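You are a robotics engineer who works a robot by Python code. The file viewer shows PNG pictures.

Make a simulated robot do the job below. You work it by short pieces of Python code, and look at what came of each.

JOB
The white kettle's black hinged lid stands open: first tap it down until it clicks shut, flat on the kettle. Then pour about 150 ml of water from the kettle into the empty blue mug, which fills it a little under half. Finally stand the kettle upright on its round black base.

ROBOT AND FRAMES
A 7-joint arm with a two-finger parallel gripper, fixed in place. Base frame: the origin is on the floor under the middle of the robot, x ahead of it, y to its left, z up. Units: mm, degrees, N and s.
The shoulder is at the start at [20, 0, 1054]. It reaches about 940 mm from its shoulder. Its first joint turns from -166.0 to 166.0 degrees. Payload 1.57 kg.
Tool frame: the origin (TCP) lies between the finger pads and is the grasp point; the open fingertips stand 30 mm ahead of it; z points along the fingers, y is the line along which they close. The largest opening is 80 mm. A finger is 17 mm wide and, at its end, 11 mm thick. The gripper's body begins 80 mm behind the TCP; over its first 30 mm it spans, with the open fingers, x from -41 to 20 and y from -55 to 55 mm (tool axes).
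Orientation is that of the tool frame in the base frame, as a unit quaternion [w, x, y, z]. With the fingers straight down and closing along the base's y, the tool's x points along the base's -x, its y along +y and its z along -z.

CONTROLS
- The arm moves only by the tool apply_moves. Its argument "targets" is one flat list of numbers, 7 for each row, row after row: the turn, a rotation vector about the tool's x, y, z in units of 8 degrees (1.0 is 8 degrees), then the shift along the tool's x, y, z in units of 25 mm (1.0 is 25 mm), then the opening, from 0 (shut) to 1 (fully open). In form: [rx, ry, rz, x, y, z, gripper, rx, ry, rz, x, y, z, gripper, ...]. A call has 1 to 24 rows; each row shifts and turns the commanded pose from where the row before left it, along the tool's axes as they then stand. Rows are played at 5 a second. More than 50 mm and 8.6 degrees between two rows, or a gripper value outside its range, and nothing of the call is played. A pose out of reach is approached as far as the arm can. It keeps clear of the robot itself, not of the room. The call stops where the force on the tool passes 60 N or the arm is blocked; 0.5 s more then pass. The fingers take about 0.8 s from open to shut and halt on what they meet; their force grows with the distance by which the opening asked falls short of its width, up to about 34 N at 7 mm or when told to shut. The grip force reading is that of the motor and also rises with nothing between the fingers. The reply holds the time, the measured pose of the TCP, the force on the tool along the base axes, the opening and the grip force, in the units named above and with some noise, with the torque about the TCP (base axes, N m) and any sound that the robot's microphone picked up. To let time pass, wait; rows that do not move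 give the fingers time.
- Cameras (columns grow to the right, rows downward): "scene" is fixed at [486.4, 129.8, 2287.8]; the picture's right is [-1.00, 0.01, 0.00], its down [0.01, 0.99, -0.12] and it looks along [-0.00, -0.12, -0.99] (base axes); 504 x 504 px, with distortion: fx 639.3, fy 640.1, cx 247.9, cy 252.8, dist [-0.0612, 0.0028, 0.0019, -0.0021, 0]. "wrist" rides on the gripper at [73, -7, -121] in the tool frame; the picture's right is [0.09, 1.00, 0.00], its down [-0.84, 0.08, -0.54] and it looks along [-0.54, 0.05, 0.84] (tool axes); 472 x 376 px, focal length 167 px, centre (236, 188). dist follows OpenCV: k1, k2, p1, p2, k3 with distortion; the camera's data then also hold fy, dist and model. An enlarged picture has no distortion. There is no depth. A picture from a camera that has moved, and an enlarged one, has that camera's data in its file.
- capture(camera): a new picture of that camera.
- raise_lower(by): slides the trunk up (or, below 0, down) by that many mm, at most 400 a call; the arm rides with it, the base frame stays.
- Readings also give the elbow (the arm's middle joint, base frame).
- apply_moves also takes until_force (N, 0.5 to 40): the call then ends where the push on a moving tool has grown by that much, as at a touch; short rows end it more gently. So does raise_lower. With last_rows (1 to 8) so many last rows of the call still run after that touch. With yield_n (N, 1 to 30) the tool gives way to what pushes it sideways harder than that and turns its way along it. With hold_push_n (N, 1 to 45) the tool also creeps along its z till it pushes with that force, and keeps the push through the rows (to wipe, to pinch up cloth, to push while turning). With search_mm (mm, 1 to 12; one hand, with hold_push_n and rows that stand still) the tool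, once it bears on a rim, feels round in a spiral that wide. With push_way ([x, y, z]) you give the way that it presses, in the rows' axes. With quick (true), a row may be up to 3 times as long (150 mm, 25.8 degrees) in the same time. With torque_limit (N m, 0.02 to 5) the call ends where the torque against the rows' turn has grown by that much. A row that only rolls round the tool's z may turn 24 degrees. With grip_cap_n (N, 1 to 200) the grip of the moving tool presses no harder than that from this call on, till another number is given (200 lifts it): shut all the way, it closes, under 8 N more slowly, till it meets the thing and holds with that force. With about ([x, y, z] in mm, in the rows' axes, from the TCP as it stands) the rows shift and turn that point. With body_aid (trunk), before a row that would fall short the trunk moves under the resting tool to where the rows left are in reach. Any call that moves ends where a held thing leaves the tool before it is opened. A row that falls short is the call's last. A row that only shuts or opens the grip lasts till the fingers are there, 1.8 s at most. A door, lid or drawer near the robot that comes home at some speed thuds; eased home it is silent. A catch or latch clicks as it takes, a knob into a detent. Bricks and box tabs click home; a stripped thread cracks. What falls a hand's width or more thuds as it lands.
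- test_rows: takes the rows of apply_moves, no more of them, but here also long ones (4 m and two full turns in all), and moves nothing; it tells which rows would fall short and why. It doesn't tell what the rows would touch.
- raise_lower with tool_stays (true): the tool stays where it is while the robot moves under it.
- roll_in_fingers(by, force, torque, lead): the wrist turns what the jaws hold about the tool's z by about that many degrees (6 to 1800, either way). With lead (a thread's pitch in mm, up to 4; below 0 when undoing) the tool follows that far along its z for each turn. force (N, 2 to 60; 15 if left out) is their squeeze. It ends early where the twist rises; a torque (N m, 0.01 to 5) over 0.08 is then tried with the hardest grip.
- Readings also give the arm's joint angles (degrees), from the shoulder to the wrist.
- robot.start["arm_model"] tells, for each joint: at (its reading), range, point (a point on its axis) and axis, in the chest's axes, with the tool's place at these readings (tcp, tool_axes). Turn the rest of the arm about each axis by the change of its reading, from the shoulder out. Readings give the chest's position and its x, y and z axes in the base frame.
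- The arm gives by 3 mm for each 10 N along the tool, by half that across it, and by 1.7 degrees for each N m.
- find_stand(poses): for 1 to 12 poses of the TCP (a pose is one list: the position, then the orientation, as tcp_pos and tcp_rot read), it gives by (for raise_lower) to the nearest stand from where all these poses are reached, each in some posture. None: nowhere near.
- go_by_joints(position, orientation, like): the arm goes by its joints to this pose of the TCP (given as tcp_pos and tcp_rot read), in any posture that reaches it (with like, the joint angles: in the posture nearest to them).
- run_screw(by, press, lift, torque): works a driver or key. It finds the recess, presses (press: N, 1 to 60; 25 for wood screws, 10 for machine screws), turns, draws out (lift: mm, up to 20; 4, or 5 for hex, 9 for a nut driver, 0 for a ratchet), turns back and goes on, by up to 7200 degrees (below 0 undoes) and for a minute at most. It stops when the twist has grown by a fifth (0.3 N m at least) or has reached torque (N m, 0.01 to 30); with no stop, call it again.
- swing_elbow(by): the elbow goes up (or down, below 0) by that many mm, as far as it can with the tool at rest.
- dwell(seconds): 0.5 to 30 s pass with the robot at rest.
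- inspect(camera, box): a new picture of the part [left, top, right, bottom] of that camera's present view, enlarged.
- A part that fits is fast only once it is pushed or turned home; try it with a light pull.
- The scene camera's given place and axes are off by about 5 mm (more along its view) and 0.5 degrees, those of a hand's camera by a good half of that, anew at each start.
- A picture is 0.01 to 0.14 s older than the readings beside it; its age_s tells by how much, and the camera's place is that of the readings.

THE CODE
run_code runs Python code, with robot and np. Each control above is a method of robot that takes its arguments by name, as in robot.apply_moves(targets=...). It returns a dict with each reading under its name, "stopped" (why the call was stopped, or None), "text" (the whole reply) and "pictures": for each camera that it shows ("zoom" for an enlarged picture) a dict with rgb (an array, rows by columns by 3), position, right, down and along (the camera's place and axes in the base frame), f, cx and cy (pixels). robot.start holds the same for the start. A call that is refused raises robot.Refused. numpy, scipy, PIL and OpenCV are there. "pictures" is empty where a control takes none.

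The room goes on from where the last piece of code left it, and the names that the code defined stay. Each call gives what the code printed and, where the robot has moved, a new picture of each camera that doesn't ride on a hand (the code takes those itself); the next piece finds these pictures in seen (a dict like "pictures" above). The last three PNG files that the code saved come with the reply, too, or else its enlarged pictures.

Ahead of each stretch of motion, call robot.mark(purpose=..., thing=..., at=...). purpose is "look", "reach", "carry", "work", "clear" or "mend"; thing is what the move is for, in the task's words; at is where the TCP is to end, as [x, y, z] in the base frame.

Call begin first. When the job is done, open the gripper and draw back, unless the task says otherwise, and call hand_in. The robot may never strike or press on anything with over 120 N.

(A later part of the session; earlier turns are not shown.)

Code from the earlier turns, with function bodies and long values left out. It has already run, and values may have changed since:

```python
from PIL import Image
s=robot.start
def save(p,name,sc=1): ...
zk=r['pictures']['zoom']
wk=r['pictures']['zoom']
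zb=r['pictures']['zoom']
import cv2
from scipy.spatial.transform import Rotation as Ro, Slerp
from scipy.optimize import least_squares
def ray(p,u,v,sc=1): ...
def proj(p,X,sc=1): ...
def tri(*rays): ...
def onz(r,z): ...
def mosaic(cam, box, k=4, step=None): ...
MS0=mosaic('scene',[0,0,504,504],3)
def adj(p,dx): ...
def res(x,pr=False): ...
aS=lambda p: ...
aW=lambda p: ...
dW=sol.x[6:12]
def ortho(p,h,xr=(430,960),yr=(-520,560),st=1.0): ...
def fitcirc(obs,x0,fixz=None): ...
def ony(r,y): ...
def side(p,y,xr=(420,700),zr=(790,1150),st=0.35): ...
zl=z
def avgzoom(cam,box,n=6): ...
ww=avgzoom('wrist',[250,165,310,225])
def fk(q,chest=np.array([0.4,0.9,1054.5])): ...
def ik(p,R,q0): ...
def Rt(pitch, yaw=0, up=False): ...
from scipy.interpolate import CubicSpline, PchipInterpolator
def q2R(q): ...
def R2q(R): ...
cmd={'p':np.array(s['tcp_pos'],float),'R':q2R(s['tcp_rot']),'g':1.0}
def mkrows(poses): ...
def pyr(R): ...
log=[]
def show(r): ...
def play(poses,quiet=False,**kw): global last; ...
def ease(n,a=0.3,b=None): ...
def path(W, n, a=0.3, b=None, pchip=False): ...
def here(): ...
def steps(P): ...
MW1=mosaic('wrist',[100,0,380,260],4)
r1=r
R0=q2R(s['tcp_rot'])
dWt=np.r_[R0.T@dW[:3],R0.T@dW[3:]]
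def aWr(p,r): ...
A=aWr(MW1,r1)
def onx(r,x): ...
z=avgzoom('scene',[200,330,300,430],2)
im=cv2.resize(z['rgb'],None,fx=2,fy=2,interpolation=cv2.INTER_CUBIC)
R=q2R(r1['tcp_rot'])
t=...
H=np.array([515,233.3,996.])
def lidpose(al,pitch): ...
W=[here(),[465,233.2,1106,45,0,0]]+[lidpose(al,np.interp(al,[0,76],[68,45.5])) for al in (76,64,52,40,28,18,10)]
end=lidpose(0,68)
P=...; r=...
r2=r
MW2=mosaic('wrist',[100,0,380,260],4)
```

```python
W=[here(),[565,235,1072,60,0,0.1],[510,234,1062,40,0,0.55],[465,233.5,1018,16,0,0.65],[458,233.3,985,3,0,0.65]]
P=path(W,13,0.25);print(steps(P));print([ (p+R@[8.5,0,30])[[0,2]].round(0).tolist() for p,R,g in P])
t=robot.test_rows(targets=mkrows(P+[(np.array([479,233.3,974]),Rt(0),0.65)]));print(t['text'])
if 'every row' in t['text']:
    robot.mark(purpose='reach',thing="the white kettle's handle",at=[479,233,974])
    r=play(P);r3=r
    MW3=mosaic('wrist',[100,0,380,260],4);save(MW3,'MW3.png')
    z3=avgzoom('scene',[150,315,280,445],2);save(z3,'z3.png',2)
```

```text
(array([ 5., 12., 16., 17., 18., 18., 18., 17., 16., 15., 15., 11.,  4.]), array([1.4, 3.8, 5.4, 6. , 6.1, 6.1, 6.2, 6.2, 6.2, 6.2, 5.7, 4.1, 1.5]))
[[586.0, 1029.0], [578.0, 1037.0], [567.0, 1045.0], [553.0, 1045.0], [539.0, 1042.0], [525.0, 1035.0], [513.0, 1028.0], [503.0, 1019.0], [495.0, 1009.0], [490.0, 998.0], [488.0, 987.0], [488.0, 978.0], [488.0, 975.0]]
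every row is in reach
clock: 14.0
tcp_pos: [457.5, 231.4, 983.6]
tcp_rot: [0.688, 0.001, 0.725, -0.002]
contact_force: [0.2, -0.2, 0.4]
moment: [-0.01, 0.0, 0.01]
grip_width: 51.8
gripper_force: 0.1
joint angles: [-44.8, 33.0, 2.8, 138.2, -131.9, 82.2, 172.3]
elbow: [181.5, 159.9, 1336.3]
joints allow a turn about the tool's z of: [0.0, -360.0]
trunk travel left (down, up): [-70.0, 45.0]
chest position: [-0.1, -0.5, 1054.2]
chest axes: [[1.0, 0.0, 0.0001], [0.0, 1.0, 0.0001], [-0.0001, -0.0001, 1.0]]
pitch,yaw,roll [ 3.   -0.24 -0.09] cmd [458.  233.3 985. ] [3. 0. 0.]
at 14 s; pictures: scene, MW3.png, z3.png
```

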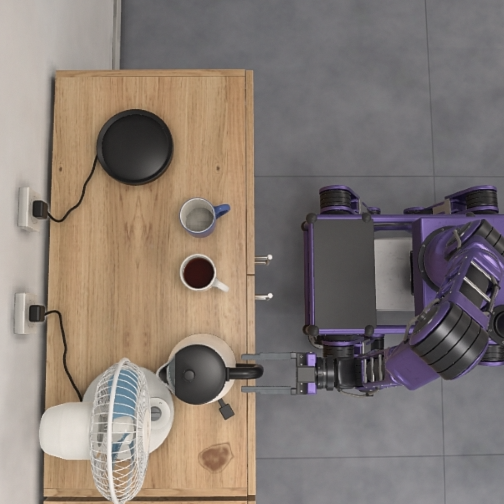

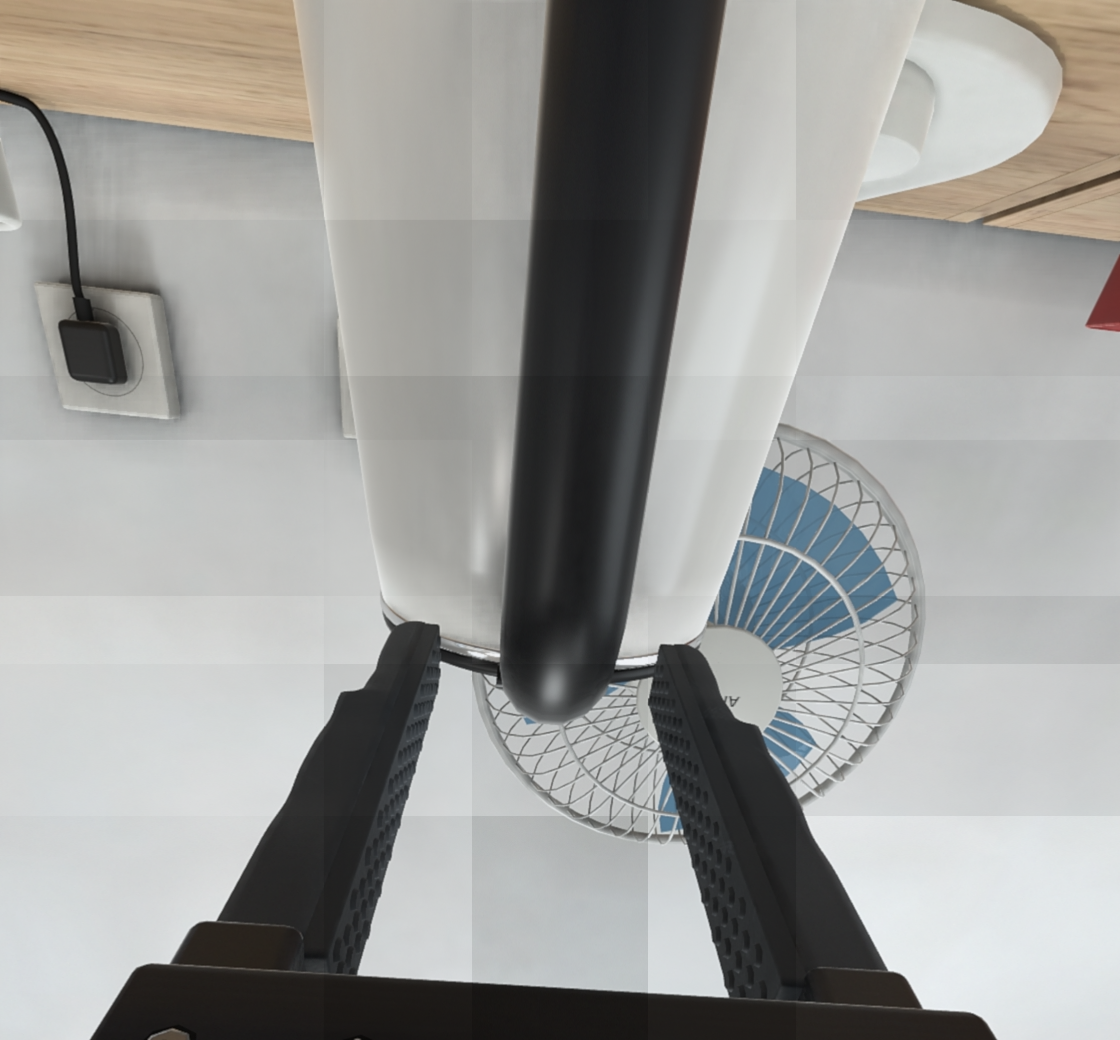

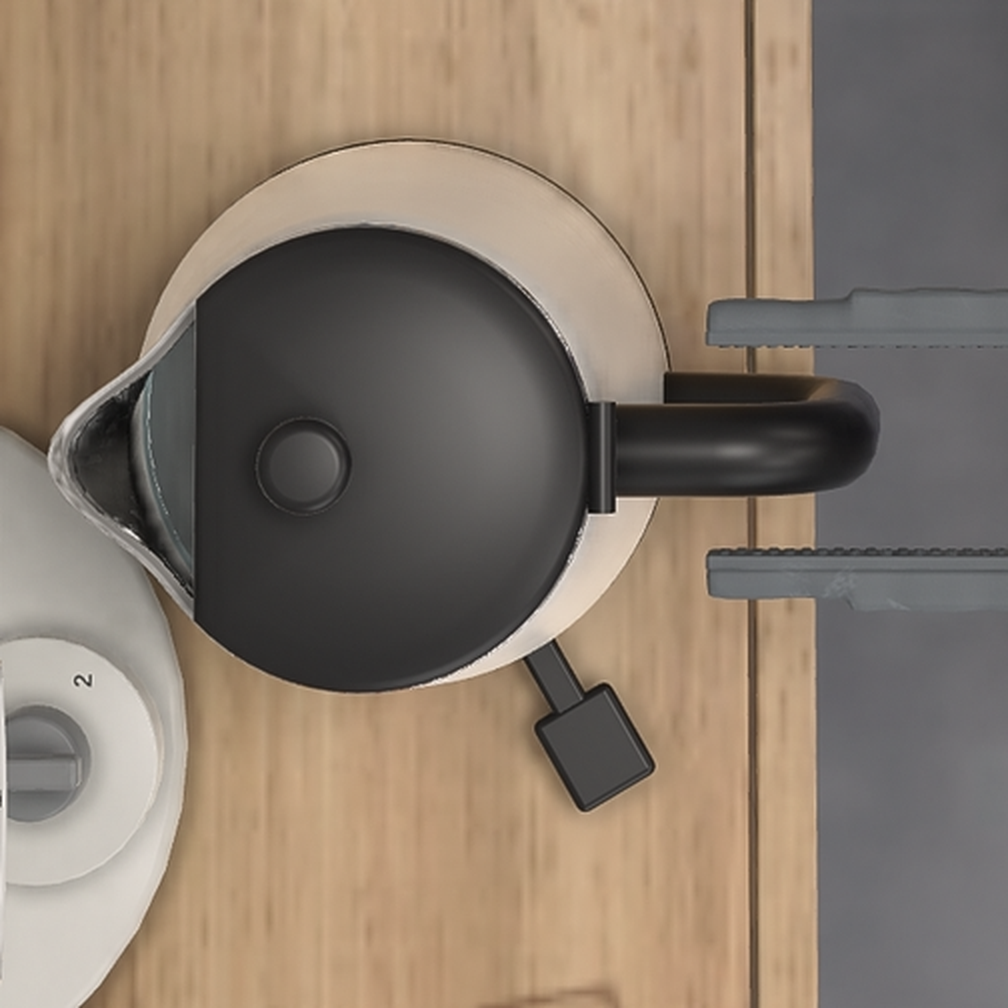

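```python
A3=aWr(MW3,r3);A2=aWr(MW2,r2)
print('lid',fitcirc([(aS(z3),2,[(360,226),(360,692),(591,458),(520,290),(230,652),(235,263)])],[578,233,59],998))
print('knob',onz(ray(aS(z3),303,466,2),1022).round(1),'cut',onz(ray(aS(z3),197,300,2),998).round(1),onz(ray(aS(z3),193,615,2),998).round(1))
print('cut corner',tri(ray(A2,402,631),ray(aS(z3),197,300,2)),tri(ray(A2,667,652),ray(aS(z3),193,618,2)))
print('bar',[onz(ray(aS(z3),u,v,2),976).round(1) for u,v in [(630,405),(630,496),(760,404),(760,495)]])
print('fingers',[onz(ray(aS(z3),u,v,2),z).round(1) for u,v,z in [(707,346,990),(707,550,974)]])
print('bar from MW2',[onz(ray(A2,u,v),976).round(1) for u,v in [(524,5),(670,5),(521,170),(641,185)]])
print('vert bar',[onx(ray(A3,u,v),453.5).round(1) for u,v in [(547,2),(725,5),(521,340),(668,350),(501,640),(621,650)]])
o,d=ray(A3,555,722);print('corner tangent',[onx((o,d),x).round(1) for x in (445,450,455,460)])
# water model, kettle frame: origin bottom centre
hh=np.arange(0.5,194,1.);
def vol(th,lip=(76,192),floor=6):
    t=np.radians(th);rr=75.8-hh*(75.8-55.7)/194
    x0=lip[0]-(lip[1]-hh)*np.cos(t)/np.sin(t); c=np.clip(x0/rr,-1,1)
    return (rr**2*(np.arccos(c)-c*np.sqrt(1-c*c)))[hh>floor].sum()/1000
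for fl in (4,10):
    rr=75.8-hh*(75.8-55.7)/194;print('V0',(np.pi*rr**2)[(hh>fl)&(hh<45)].sum()/1000,[(th,round(vol(th,floor=fl)),round(vol(th,(56,194),fl)),round(vol(th,(59,160),fl))) for th in range(58,82,3)])
G=[479,233.3,974,0,0,0.65]
Wt=[G,[470,225,1010,0,0,0],[455,170,1090,12,0,0],[440,50,1140,35,0,0],[450,-70,1130,50,0,0],[470,-103,1085,60,0,0],[515,-103,1085,78,0,0],[470,-103,1100,58,0,0]]
for tail in ([[500,-190,1130,35,-5,0],[600,-270,1080,8,-5,0],[637,-273,1040,0,-5,0],[637,-273,990,0,-5,0]],[[500,-190,1130,35,-10,0],[600,-240,1080,8,-20,0],[643,-248,1040,0,-20,0],[643,-248,990,0,-20,0]],[[520,-150,1130,35,-25,0],[620,-200,1080,8,-42,0],[666,-212,1040,0,-45,0],[666,-212,990,0,-45,0]]):
    print(robot.test_rows(targets=mkrows([(np.array(w[:3]),Rt(w[3],w[4]),0.65) for w in Wt+tail]))['text'])
```

```text
lid (array([577.3, 232.5,  59. ]), array([-0.2, -0. ,  0.2, -0.1, -0.1,  0.2]))
knob [ 590.   232.7 1022. ] cut [619.4 192.2 998. ] [619.9 271.9 998. ]
cut corner (array([619.4, 192.5, 998.9]), [0.4, 0.4]) (array([619.8, 273.2, 998.3]), [0.6, 0.6])
bar [array([508.4, 221.2, 976. ]), array([508.5, 244.6, 976. ]), array([474.4, 221.2, 976. ]), array([474.5, 244.7, 976. ])]
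fingers [array([488.1, 205.3, 990. ]), array([488.5, 258.9, 974. ])]
bar from MW2 [array([492.7, 221.1, 976. ]), array([490.6, 245.3, 976. ]), array([514.2, 221.7, 976. ]), array([514.4, 245.3, 976. ])]
vert bar [array([453.5, 223. , 876.4]), array([453.5, 245.5, 874.5]), array([453.5, 222.4, 913.1]), array([453.5, 245.3, 912.3]), array([453.5, 222.3, 962. ]), array([453.5, 245.4, 961.9])]
corner tangent [array([445. , 233.7, 974.2]), array([450. , 234.1, 976.8]), array([455. , 234.4, 979.4]), array([460. , 234.8, 981.9])]
V0 691.5253266844753 [(58, 1022, 1445, 967), (61, 867, 1291, 853), (64, 720, 1138, 745), (67, 584, 988, 643), (70, 459, 845, 547), (73, 345, 708, 457), (76, 244, 579, 372), (79, 157, 457, 294)]
V0 585.2845503711151 [(58, 935, 1344, 882), (61, 790, 1198, 777), (64, 654, 1054, 678), (67, 529, 915, 585), (70, 413, 781, 497), (73, 309, 654, 414), (76, 217, 534, 338), (79, 138, 422, 266)]
every row is in reach
would fall short: row 11, 12 (row 11: joint 5 at its end (1 is at the shoulder); short by 51.0 mm and 7.0 degrees; another posture of the arm reaches the last pose; with body_aid the robot looks for a place from which the rows are in reach)
every row is in reach
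at 14 s; pictures: scene
```

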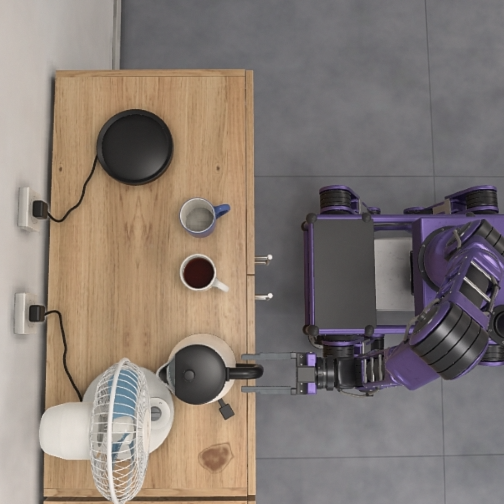

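```python
cmd['p']=np.array(r3['tcp_pos'],float)
P=path([here(),[468,232.6,975,0.8,0,0.58],[481.5,233.2,972,0,0,0.45]],4,0.4)
P+=[(P[-1][0],P[-1][1],0.0)]*2
robot.mark(purpose='reach',thing="the white kettle's handle",at=[481.5,233,972])
r=play(P);r4=r
MW4=mosaic('wrist',[100,0,380,260],4)
z4=avgzoom('scene',[150,315,280,445],2);save(z4,'z4.png',2);save(MW4,'MW4.png')
```

```text
clock: 15.9
tcp_pos: [481.2, 232.9, 974.2]
tcp_rot: [0.708, 0.001, 0.706, -0.003]
contact_force: [-0.9, -3.1, 1.9]
mean force: [-0.58, -2.09, 0.12]
moment: [0.19, -0.13, 0.09]
grip_width: 23.6
gripper_force: 34.4
joint angles: [-40.1, 38.3, 4.9, 134.2, -135.9, 86.8, 172.4]
elbow: [208.1, 162.8, 1314.8]
joints allow a turn about the tool's z of: [40.0, -360.0]
trunk travel left (down, up): [-70.0, 45.0]
chest position: [0.0, -0.5, 1054.2]
chest axes: [[1.0, 0.0, 0.0], [0.0, 1.0, 0.0002], [0.0, -0.0002, 1.0]]
pitch,yaw,roll [-0.16 -0.32 -0.16] cmd [481.5 233.2 972. ] [-0. -0.  0.]
at 16 s; pictures: scene, z4.png, MW4.png
```

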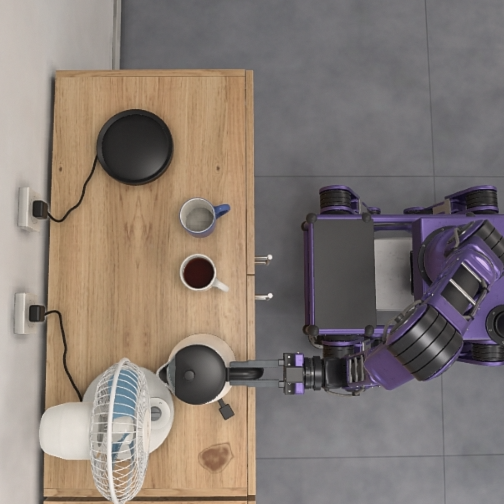

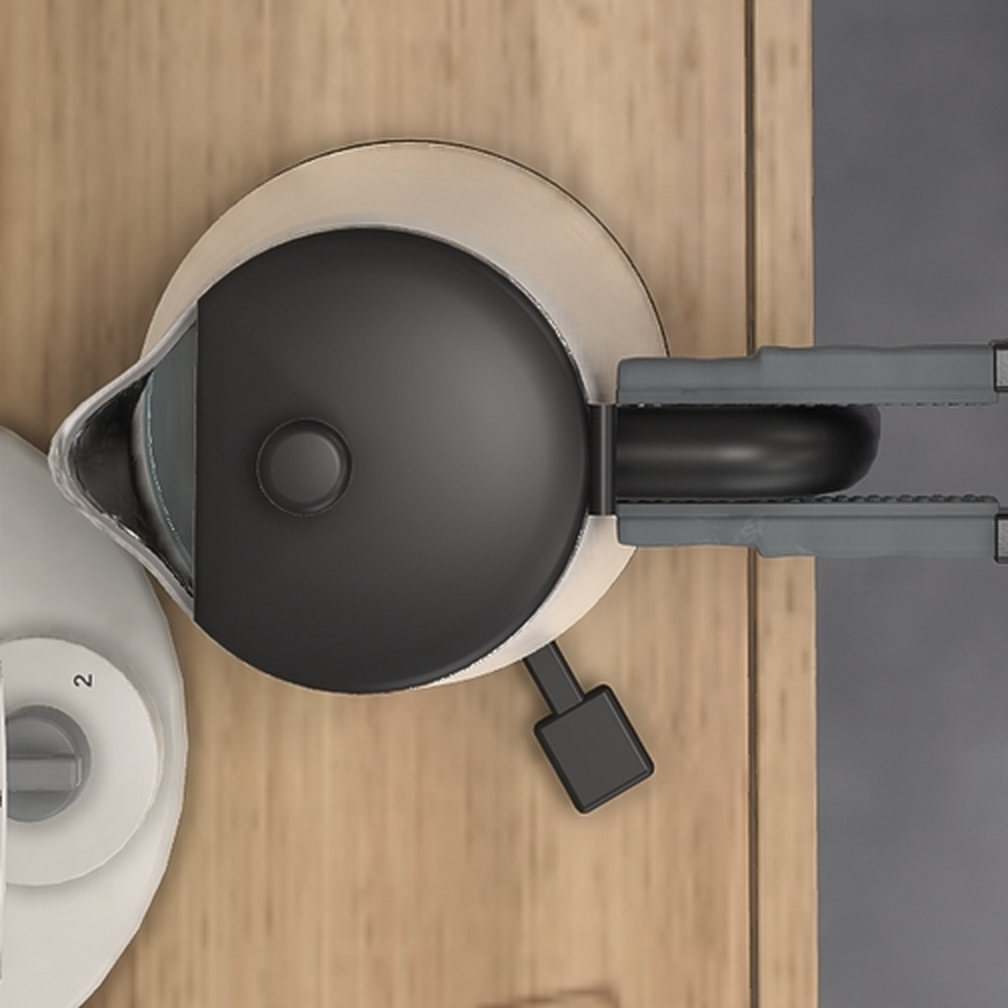

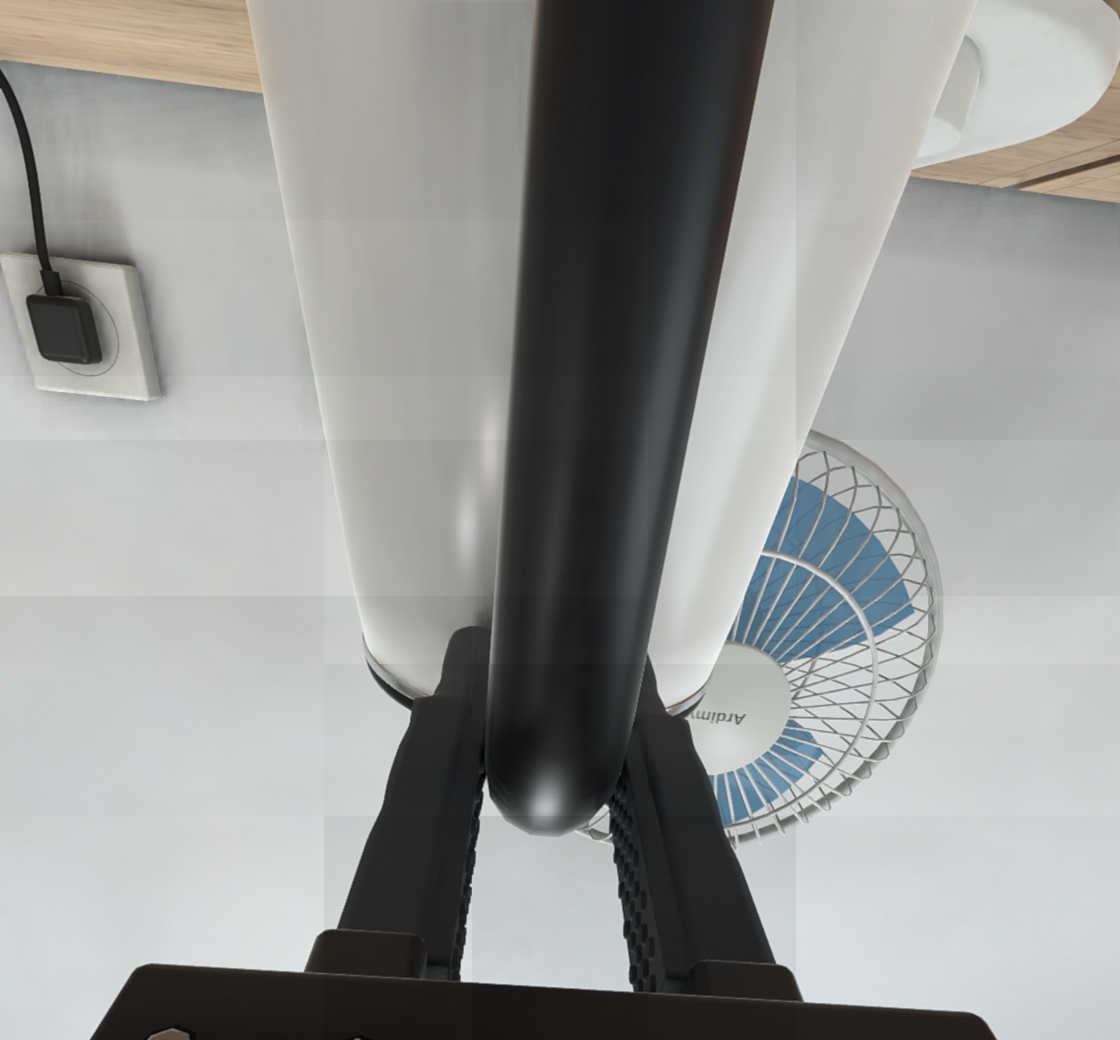

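```python
Rg=q2R(r4['tcp_rot']);pg=np.array(r4['tcp_pos']);K0=np.array([577.4,232.9,800.5])
Kt=Rg.T@(K0-pg);KR=Rg.T   # kettle frame in tool frame
P=path([here(),[481,233,988,-0.7,0,0],[476,228,1012,-1,0,0]],6,0.4)
print(robot.test_rows(targets=mkrows(P))['text'])
robot.mark(purpose='carry',thing="the white kettle",at=[476,228,1012])
r=play(P+[P[-1]]*3);r5=r
MW5=mosaic('wrist',[100,0,380,260],4)
z5=avgzoom('scene',[150,315,280,445],2);save(z5,'z5.png',2);save(MW5,'MW5.png')
```

```text
every row is in reach
clock: 18.6
tcp_pos: [475.1, 229.8, 1011.9]
tcp_rot: [0.711, -0.001, 0.703, 0.001]
contact_force: [-0.6, 0.4, -13.4]
mean force: [-0.03, -0.2, -13.72]
moment: [0.02, 0.88, -0.01]
grip_width: 23.5
gripper_force: 33.7
joint angles: [-39.6, 31.0, 5.5, 137.0, -135.7, 84.0, 169.6]
elbow: [184.5, 144.2, 1347.9]
joints allow a turn about the tool's z of: [50.0, -360.0]
trunk travel left (down, up): [-70.0, 45.0]
chest position: [0.1, 0.7, 1053.8]
chest axes: [[1.0, 0.0, -0.001], [0.0, 1.0, -0.0004], [0.001, 0.0004, 1.0]]
pitch,yaw,roll [-0.65  0.16 -0.  ] cmd [ 476.  228. 1012.] [-1. -0.  0.]
at 19 s; pictures: scene, z5.png, MW5.png
```

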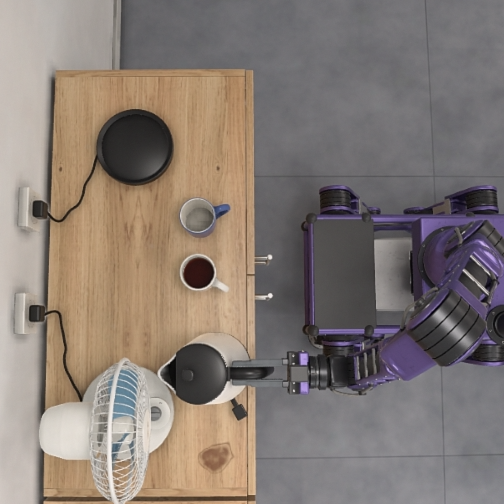

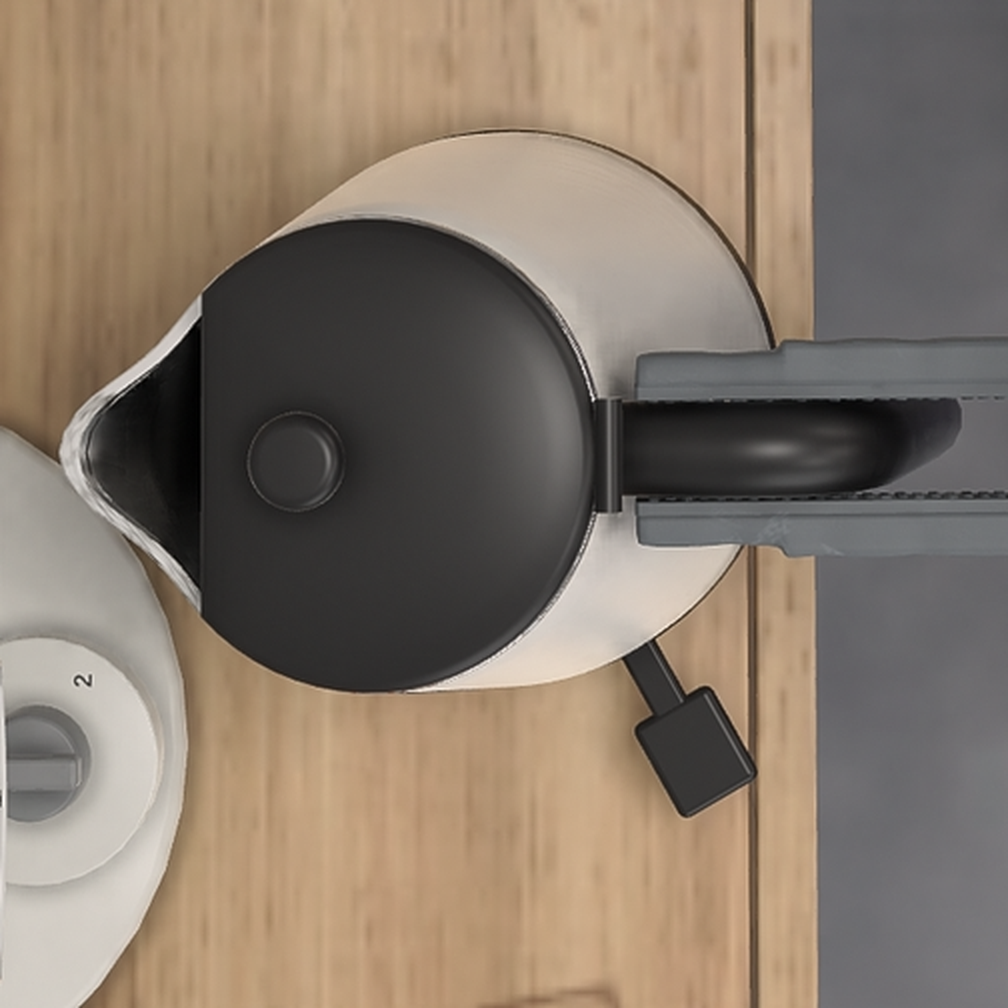

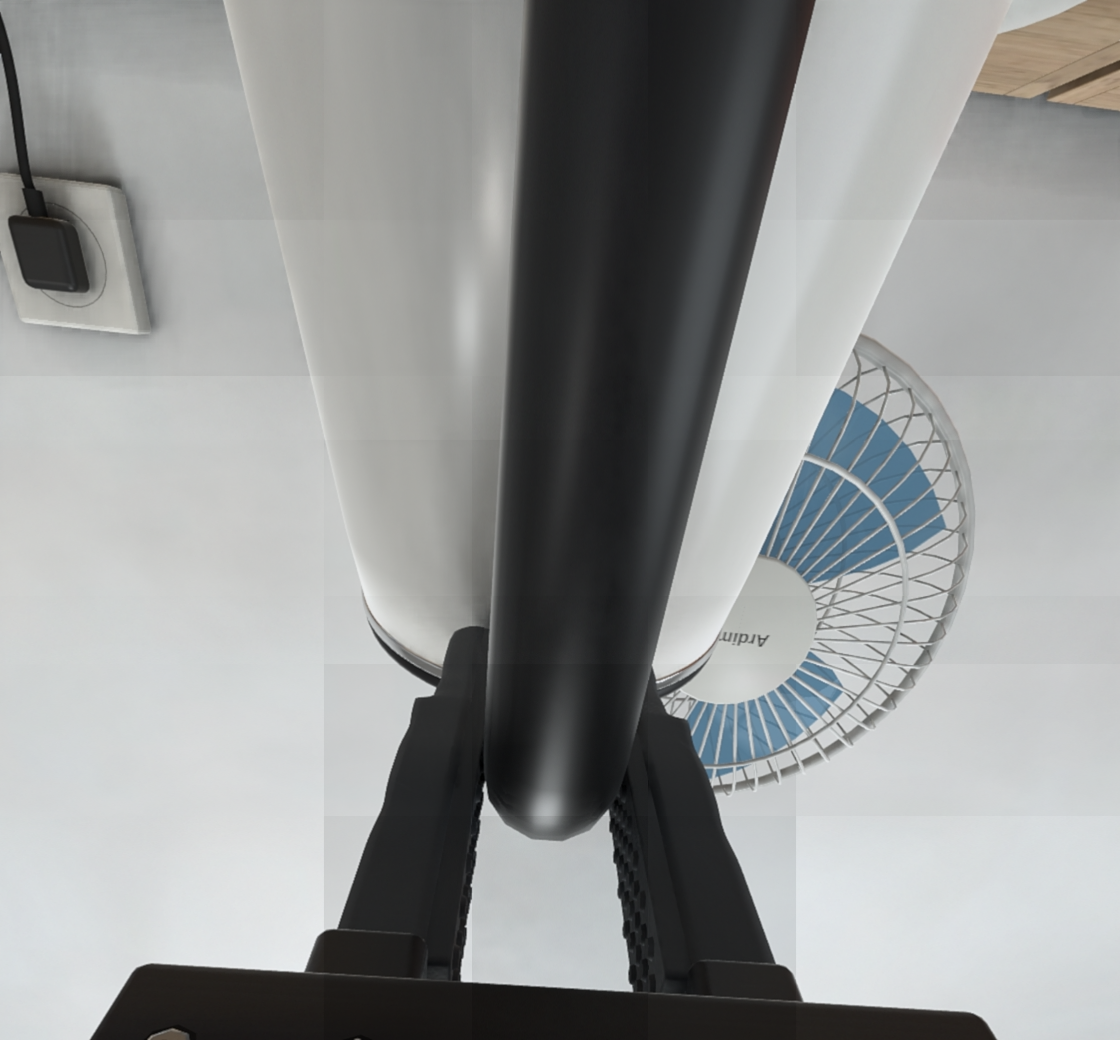

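```python
# kettle landmarks (kettle frame) from the picture before lifting
feat={'knob':((304,467),1022),'tip':((48,457),995),'cutA':((198,301),998.5),'cutB':((194,619),998.5),'hinge':((602,459),997),'sw1':((655,768),821),'sw2':((584,813),821),'sw3':((608,684),821)}
FK={k:onz(ray(aS(z4),*uv,2),z)-K0 for k,(uv,z) in feat.items()};print({k:v.round(1) for k,v in FK.items()})
def kfit(z,sc,obs,r,circ=[],x0=(0,0,8,0,0)):
    R=q2R(r['tcp_rot']);p=np.array(r['tcp_pos']);C=aS(z)
    def pose(x):
        D=Ro.from_rotvec(np.radians([x[3],x[2],x[4]])).as_matrix()
        return D@Kt+np.array([x[0],0,x[1]]),D@KR
    def f(x):
        t,Q=pose(x);t=p+R@t;Q=R@Q
        e=[x[0]/2,x[1]/2,x[3]/0.5,x[4]/1]
        for k,uv in obs.items(): e+=list((proj(C,t+Q@FK[k],sc)[0]-uv)/1.5)
        return e
    so=least_squares(f,x0);t,Q=pose(so.x);print('slip',so.x.round(2),np.round(so.fun,1))
    return t,Q
t5,Q5=kfit(z5,2,{'knob':(296,461),'tip':(60,450),'cutA':(203,293),'cutB':(201,613),'hinge':(609,455),'sw1':(758,774),'sw2':(687,818),'sw3':(711,686)},r5)
R=q2R(r5['tcp_rot']);p=np.array(r5['tcp_pos']);print('front foot',p+R@(t5+Q5@[78,0,0]),'tilt',np.degrees(np.arccos((R@Q5)[2,2])))
MW5b=mosaic('wrist',[100,0,380,260],4)
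def hw(M):
    g=M['rgb'].astype(float).mean(2);o=[]
    for v in (20,100,300):
        row=g[v-4:v+5].mean(0);idx=np.where(row[400:900]<115)[0];o.append((int(idx[0]+400),int(idx[-1]+400)))
    col=g[:,548:556].mean(1);o.append(int(820+np.argmax(col[820:]>150)));return o
print(hw(MW4),hw(MW5),hw(MW5b))
```

```text
{'knob': array([ 12.3,   0. , 221.5]), 'tip': array([ 80.3,  -0.9, 194.5]), 'cutA': array([ 41.7, -40.4, 198. ]), 'cutB': array([ 42.2,  39.9, 198. ]), 'hinge': array([-62.1,   0.5, 196.5]), 'sw1': array([-73.2, 102.8,  20.5]), 'sw2': array([-52.6, 115.4,  20.5]), 'sw3': array([-59.7,  78.8,  20.5])}
slip [ 1.08  0.65  9.42  0.34 -0.18] [ 0.5  0.3  0.7 -0.2 -0.8  0.5  0.2 -0.7  1.1 -0.2  0.3  0.9 -0.5  1.1  0.3 -0.3 -0.1  0.1 -0.4  0.5]
front foot [620.87781778 230.14828383 812.19191333] tilt 8.931725224492428
[(535, 769), (529, 754), (516, 715), 835] [(525, 810), (521, 790), (510, 740), 841] [(526, 810), (521, 790), (510, 740), 841]
at 19 s; pictures: 166_zoom.png, 167_zoom.png, 168_zoom.png
```

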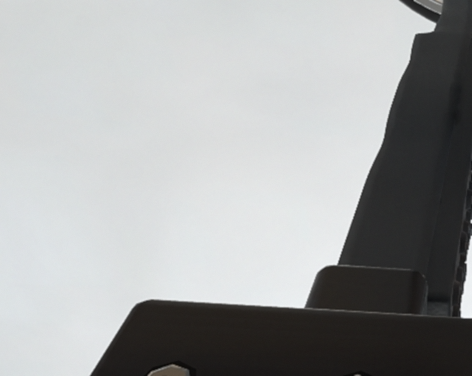

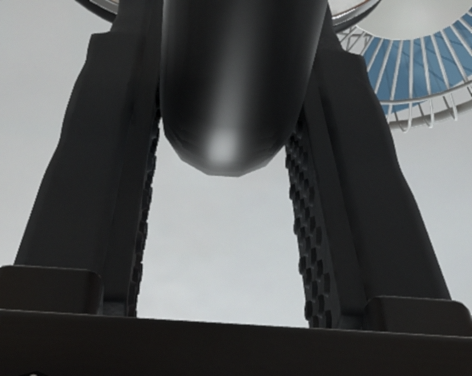

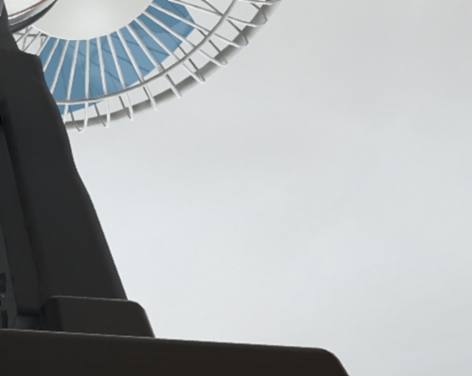

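```python
an=np.radians(np.arange(0,360,5))
KP=[np.c_[(78-h*19/194)*np.cos(an),(78-h*19/194)*np.sin(an),np.full(len(an),h)] for h in np.linspace(0,194,40)]
KP.append(np.array([[62+18.3*u-abs(w)*0.7*u,w,158+36.5*u] for u in np.linspace(0,1,10) for w in(-20,-10,0,10,20)]))
KP.append(np.array([FK[k]+[0,0,dz] for k in('sw1','sw2','sw3','knob') for dz in(-6,4)]))
KP.append(np.array([[-136,0,h] for h in np.linspace(25,180,10)]))
KP=np.vstack(KP)
def dcyl(X,c,rad,top): return np.hypot(np.maximum(np.hypot(X[:,0]-c[0],X[:,1]-c[1])-rad,0),np.maximum(X[:,2]-top,0)).min()
def clear(p,R,t,Q,extra=0):
    D=Ro.from_rotvec([0,np.radians(extra),0]).as_matrix()
    X=p+(t+KP@Q.T)@D.T@R.T
    tb=np.hypot(np.maximum(456-X[:,0],0),np.maximum(X[:,2]-800.5,0)).min()
    w=min(dcyl(X,(582,21),41,892),dcyl(X,(535,45),14,885),dcyl(X,(523,53),10,880))
    b=min(dcyl(X,(582.7,-103.3),40.5,896),dcyl(X,(535,-118),12,888),dcyl(X,(520,-123),10,885))
    fan=np.hypot(np.maximum(np.hypot(X[:,1]-329,X[:,2]-1065)-135,0),np.maximum(662-X[:,0],0)).min()
    base=dcyl(X,(735.3,-281.6),90,826)
    return np.round([tb,w,b,fan,base])
def pourpose(lip,tilt,t,Q,slip,yaw=0):
    R=Rt(tilt-slip,yaw);return [*(np.array(lip)-R@(t+Q@FK['tip'])),tilt-slip,yaw,0]
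Aw=pourpose([562,-103.3,940],52,t5,Q5,9.4);print(np.round(Aw,1))
W=[here(),[468,212,1052,7,0,0],[452,140,1098,20,0,0],[441,30,1108,31,0,0],[437,-65,1090,38.5,0,0],Aw]
P=path(W,22,0.3);print(steps(P))
for p,R,g in P: print(p.round(0),pyr(R)[0],clear(p,R,t5,Q5),clear(p,R,t5,Q5,6),clear(p,R,t5,Q5,-6))
print(robot.test_rows(targets=mkrows(P))['text'])
```

```text
[ 437.6 -102.3 1067.9   42.6    0.     0. ]
(array([ 2.,  7., 11., 15., 17., 20., 21., 22., 23., 23., 23., 23., 23., 24., 24., 24., 23., 20., 17., 13.,  8.,  3.]), array([0.4, 1.3, 2. , 2.7, 3.1, 3.2, 3.2, 3. , 2.8, 2.6, 2.4, 2.2, 2. , 1.9, 1.8, 1.8, 1.8, 1.7, 1.6, 1.2, 0.8, 0.3]))
[ 476.  227. 1014.] -0.56 [ 14.  88. 214.   8. 376.] [  0.  86. 217.  10. 383.] [ 30.  88. 213.   8. 369.]
[ 474.  225. 1021.] 0.72 [ 17.  85. 213.  10. 376.] [  4.  84. 217.  12. 384.] [ 33.  87. 211.   9. 369.]
[ 472.  222. 1031.] 2.76 [ 23.  81. 211.  12. 376.] [ 10.  81. 215.  15. 384.] [ 38.  83. 208.  11. 369.]
[ 470.  216. 1045.] 5.43 [ 30.  75. 208.  16. 376.] [ 18.  77. 213.  20. 384.] [ 44.  76. 204.  14. 369.]
[ 466.  207. 1059.] 8.5 [ 38.  67. 202.  21. 374.] [ 27.  71. 207.  26. 383.] [ 51.  66. 197.  18. 366.]
[ 462.  193. 1072.] 11.75 [ 45.  56. 192.  28. 369.] [ 36.  62. 198.  35. 379.] [ 57.  53. 187.  23. 361.]
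[ 458.  175. 1084.] 14.94 [ 52.  44. 180.  41. 363.] [ 44.  52. 186.  49. 372.] [ 62.  38. 174.  35. 353.]
[ 455.  155. 1093.] 17.94 [ 57.  33. 167.  57. 354.] [ 50.  44. 173.  65. 364.] [ 66.  24. 160.  51. 343.]
[ 451.  134. 1100.] 20.73 [ 60.  25. 153.  73. 345.] [ 55.  38. 161.  82. 354.] [ 68.  13. 145.  67. 333.]
[ 448.  112. 1104.] 23.3 [ 62.  21. 140.  92. 335.] [ 58.  36. 148. 100. 344.] [ 69.   6. 131.  86. 323.]
[ 446.   90. 1107.] 25.68 [ 63.  20. 127. 112. 323.] [ 60.  36. 135. 119. 332.] [ 69.   4. 118. 106. 312.]
[ 444.   67. 1108.] 27.86 [ 63.  23. 114. 129. 312.] [ 61.  39. 122. 136. 320.] [ 68.   6. 104. 124. 301.]
[ 442.   44. 1108.] 29.88 [ 62.  30. 102. 148. 299.] [ 63.  44. 110. 155. 307.] [ 66.  13.  92. 143. 289.]
[ 440.   20. 1108.] 31.75 [ 60.  39.  90. 168. 286.] [ 65.  52.  98. 175. 293.] [ 63.  24.  80. 163. 277.]
[ 439.   -4. 1106.] 33.52 [ 59.  51.  79. 189. 273.] [ 68.  62.  87. 195. 279.] [ 60.  38.  69. 184. 265.]
[ 438.  -27. 1102.] 35.27 [ 57.  62.  70. 210. 260.] [ 70.  71.  78. 216. 261.] [ 56.  51.  59. 205. 252.]
[ 437.  -49. 1096.] 37.03 [ 55.  69.  58. 230. 247.] [ 72.  76.  67. 236. 244.] [ 49.  59.  47. 225. 240.]
[ 437.  -68. 1089.] 38.75 [ 53.  74.  47. 248. 230.] [ 72.  79.  56. 254. 229.] [ 42.  67.  37. 243. 228.]
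[ 437.  -82. 1081.] 40.32 [ 52.  78.  39. 263. 216.] [ 71.  81.  47. 269. 215.] [ 36.  72.  29. 258. 218.]
[ 437.  -93. 1074.] 41.55 [ 51.  81.  32. 274. 205.] [ 68.  83.  39. 280. 205.] [ 32.  76.  23. 269. 207.]
[ 438. -100. 1069.] 42.33 [ 50.  83.  29. 281. 198.] [ 67.  84.  33. 287. 199.] [ 31.  79.  20. 276. 200.]
[ 438. -102. 1068.] 42.6 [ 50.  84.  28. 284. 196.] [ 66.  85.  31. 289. 197.] [ 31.  80.  19. 279. 198.]
every row is in reach
at 19 s; pictures: scene
```

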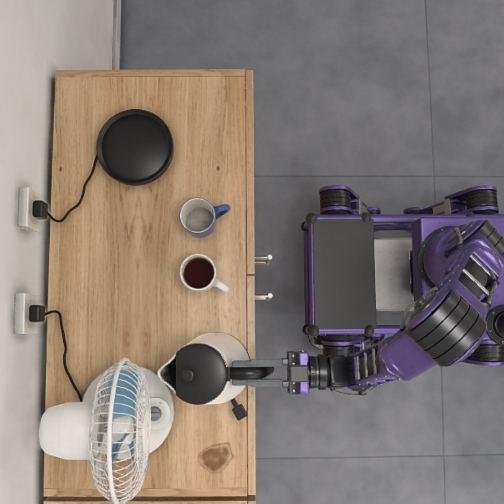

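```python
Aw=pourpose([562,-103.3,944],50,t5,Q5,9.4)
W=[here(),[467,214,1054,7,0,0],[450,145,1108,20,0,0],[440,35,1118,30,0,0],[435,-62,1096,37,0,0],Aw]
P=path(W,21,0.33);print(np.min([clear(p,R,t5,Q5) for p,R,g in P],0))
robot.mark(purpose='carry',thing="the white kettle, to the empty blue mug",at=[round(float(v)) for v in Aw[:3]])
r=play(P+[P[-1]]*3);r6=r
MW6=mosaic('wrist',[100,0,380,260],4);print(hw(MW6))
z6=avgzoom('scene',[165,130,335,300],2);save(z6,'z6.png',2);save(MW6,'MW6.png')
z6m=avgzoom('scene',[170,172,250,252],2);save(z6m,'z6m.png',2)
```

```text
[ 14.  28.  28.   8. 198.]
clock: 25.4
tcp_pos: [435.1, -102.8, 1070.4]
tcp_rot: [0.419, -0.001, 0.908, -0.001]
contact_force: [-0.1, -0.4, -14.0]
mean force: [0.17, -0.14, -13.92]
moment: [-0.01, -0.57, -0.02]
grip_width: 23.6
gripper_force: 34.7
joint angles: [104.9, 59.3, 114.9, 140.2, -93.6, 46.6, 58.9]
elbow: [-26.4, -299.6, 1252.3]
joints allow a turn about the tool's z of: [110.0, -230.0]
trunk travel left (down, up): [-70.0, 45.0]
chest position: [0.4, -0.3, 1055.8]
chest axes: [[1.0, 0.0, -0.0006], [0.0, 1.0, 0.0001], [0.0006, -0.0001, 1.0]]
pitch,yaw,roll [40.46  0.06 -0.15] cmd [ 433.2 -102.3 1067.5] [40.6 -0.   0. ]
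[(521, 850), (518, 826), (507, 767), 843]
at 25 s; pictures: scene, z6.png, MW6.png, z6m.png
```

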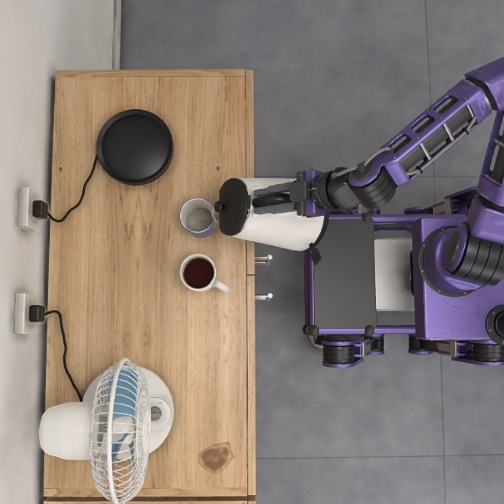

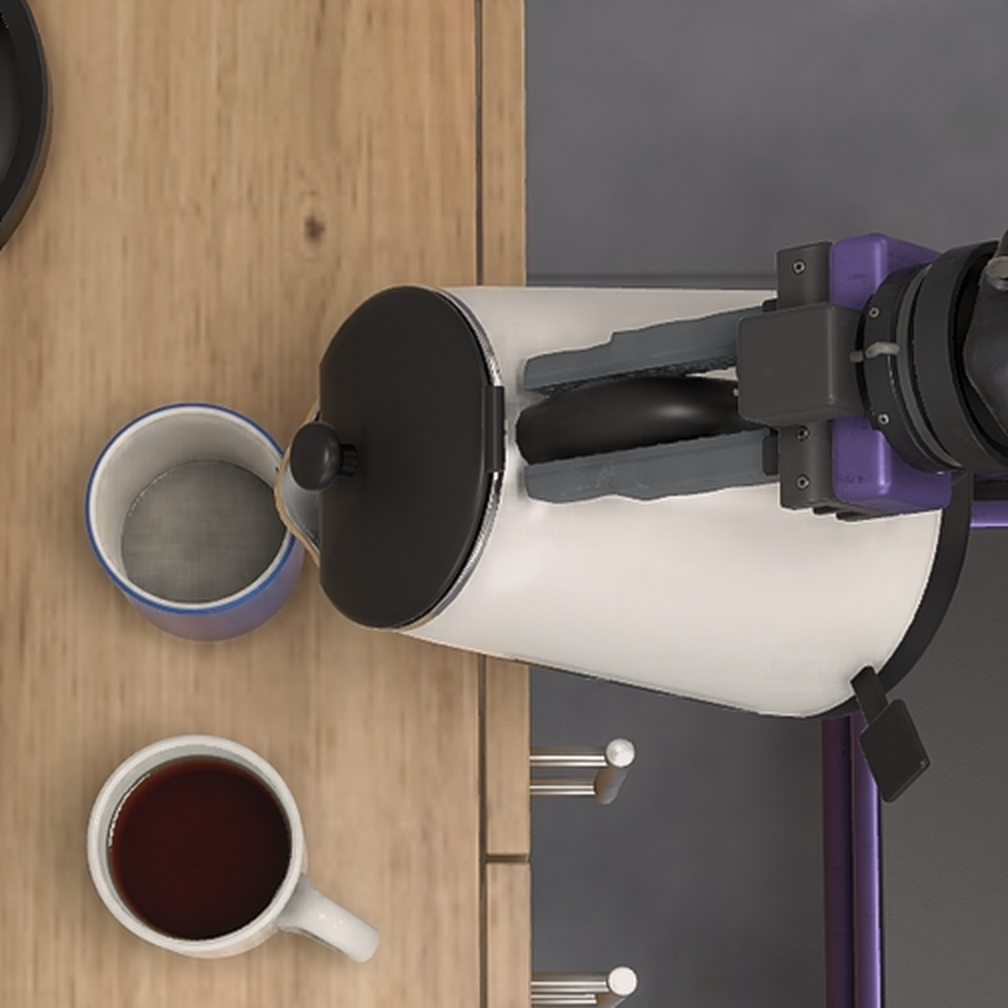

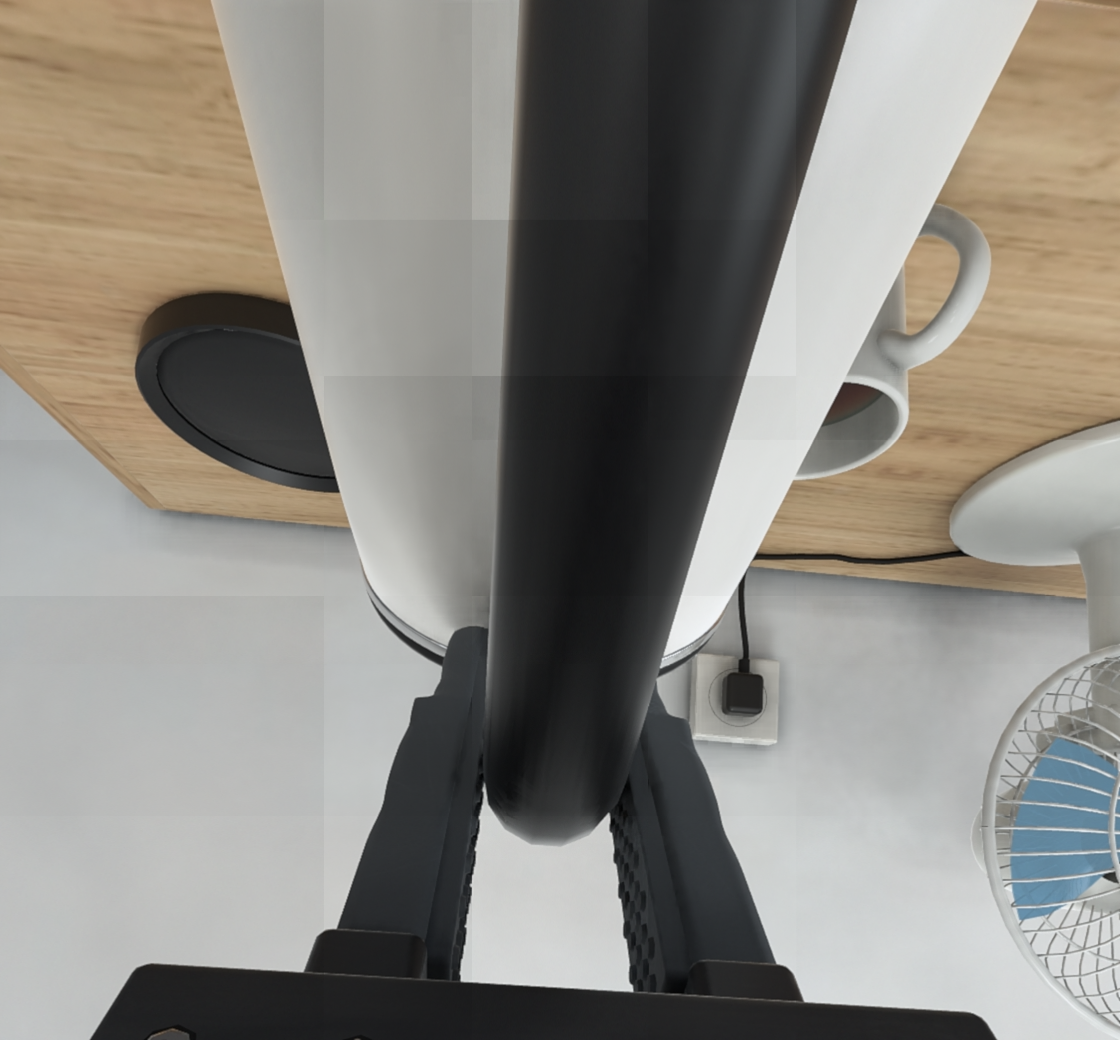

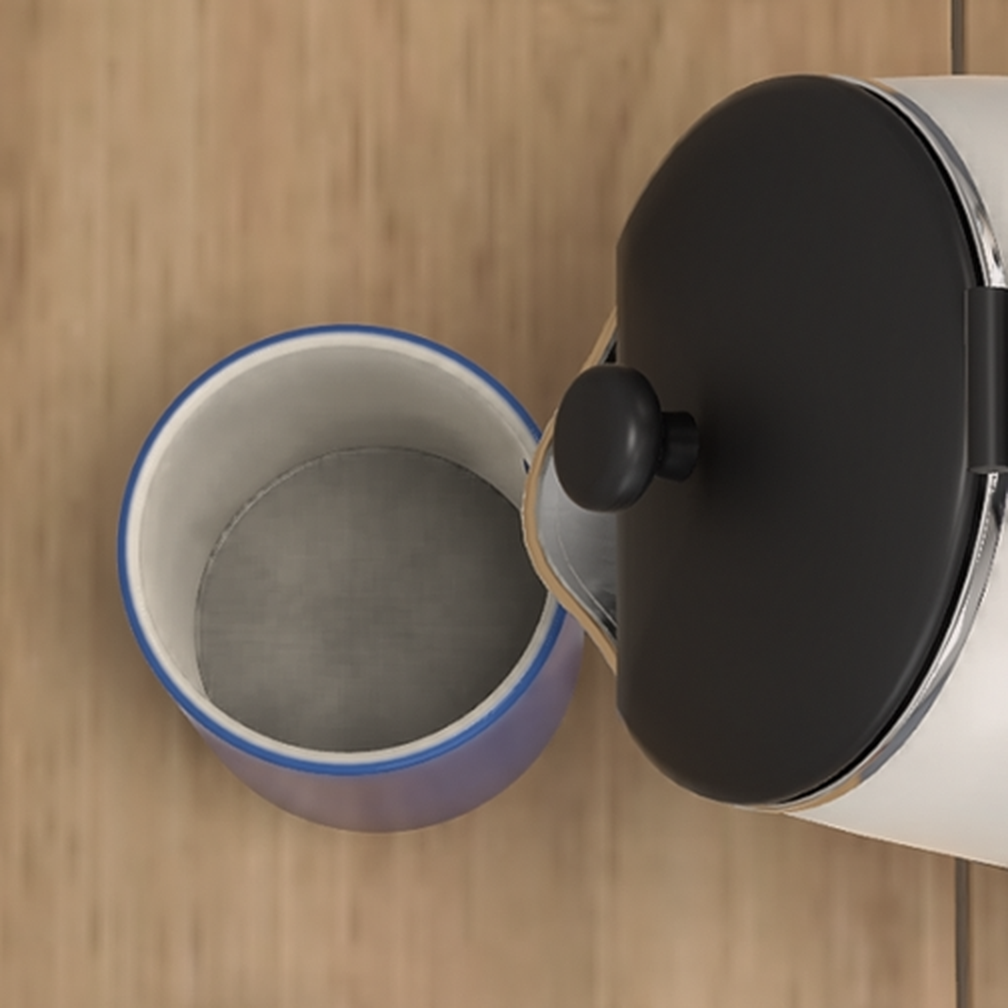

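```python
t6,Q6=kfit(z6,2,{'knob':(315,456),'tip':(275,490),'cutA':(320,366),'cutB':(321,583),'hinge':(495,429),'sw1':(931,761),'sw2':(888,802),'sw3':(903,701)},r6,x0=(0,0,15,0,0))
R=q2R(r6['tcp_rot']);p=np.array(r6['tcp_pos']);print('lip',p+R@(t6+Q6@FK['tip']),'tilt',np.degrees(np.arccos((R@Q6)[2,2])),clear(p,R,t6,Q6))
A6=aWr(MW6,r6)
print('base top',fitcirc([(aS(zb),2,[(117,500),(505,124),(887,500),(505,874),(230,235),(775,235),(775,762)]),(A6,1,[(135,372),(160,420),(230,468),(330,492),(200,322),(290,337)])],[730,-280,90,830]))
print('base inner',fitcirc([(aS(zb),2,[(170,505),(505,179),(841,505),(505,834)]),(A6,1,[(157,370),(185,418),(250,459),(325,478)])],[730,-280,80,825]))
print('base bottom',fitcirc([(aS(zb),2,[(520,895),(897,520),(790,785),(350,857)]),(A6,1,[(205,293),(285,304),(160,306)])],[730,-280,90,803]))
print('corner',tri(ray(A6,160,511),ray(aS(MS0),161,205)))
im=cv2.resize(z6['rgb'],None,fx=2,fy=2,interpolation=cv2.INTER_CUBIC)
X=p+(t6+KP@Q6.T)@R.T
for u in proj(aS(z6),np.vstack([X[:72],X[72*39:]]),2): cv2.circle(im,tuple(int(round(a)) for a in u),1,(255,0,0),-1)
Image.fromarray(im).save('ov.png')
```

```text
slip [ 0.39 -1.39 15.07 -0.14  0.07] [ 0.2 -0.7 -0.3  0.1 -2.4 -0.4 -0.3  0.3  2.1 -2.3  1.5  3.2  0.6 -0.3 -1.9  0.7  1.5  0.5 -1.3 -1.8]
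lip [ 550.48194766 -102.53949396  936.91127095] tilt 55.68923057247682 [ 65.  89.  37. 288. 201.]
base top (array([ 736.2, -282.3,   90.8,  820.3]), array([-0.5, -0.4, -0.4, -0.5,  0.1, -1.2,  0.1, -0.8, -0.2,  2. , -0.4,  1.6,  0.6]))
base inner (array([ 736.5, -281.8,   79.1,  813.8]), array([-0.2,  0.7,  0.1, -0.4,  0.3, -1. , -0.5,  0.9]))
base bottom (array([ 734.7, -281.1,   89.9,  801.3]), array([ 0. , -0.6,  0.6, -0.2,  0.2, -0.3,  0.3]))
corner (array([ 936.6, -474.7,  800.6]), [4.5, 4.5])
at 25 s; pictures: ov.png
```

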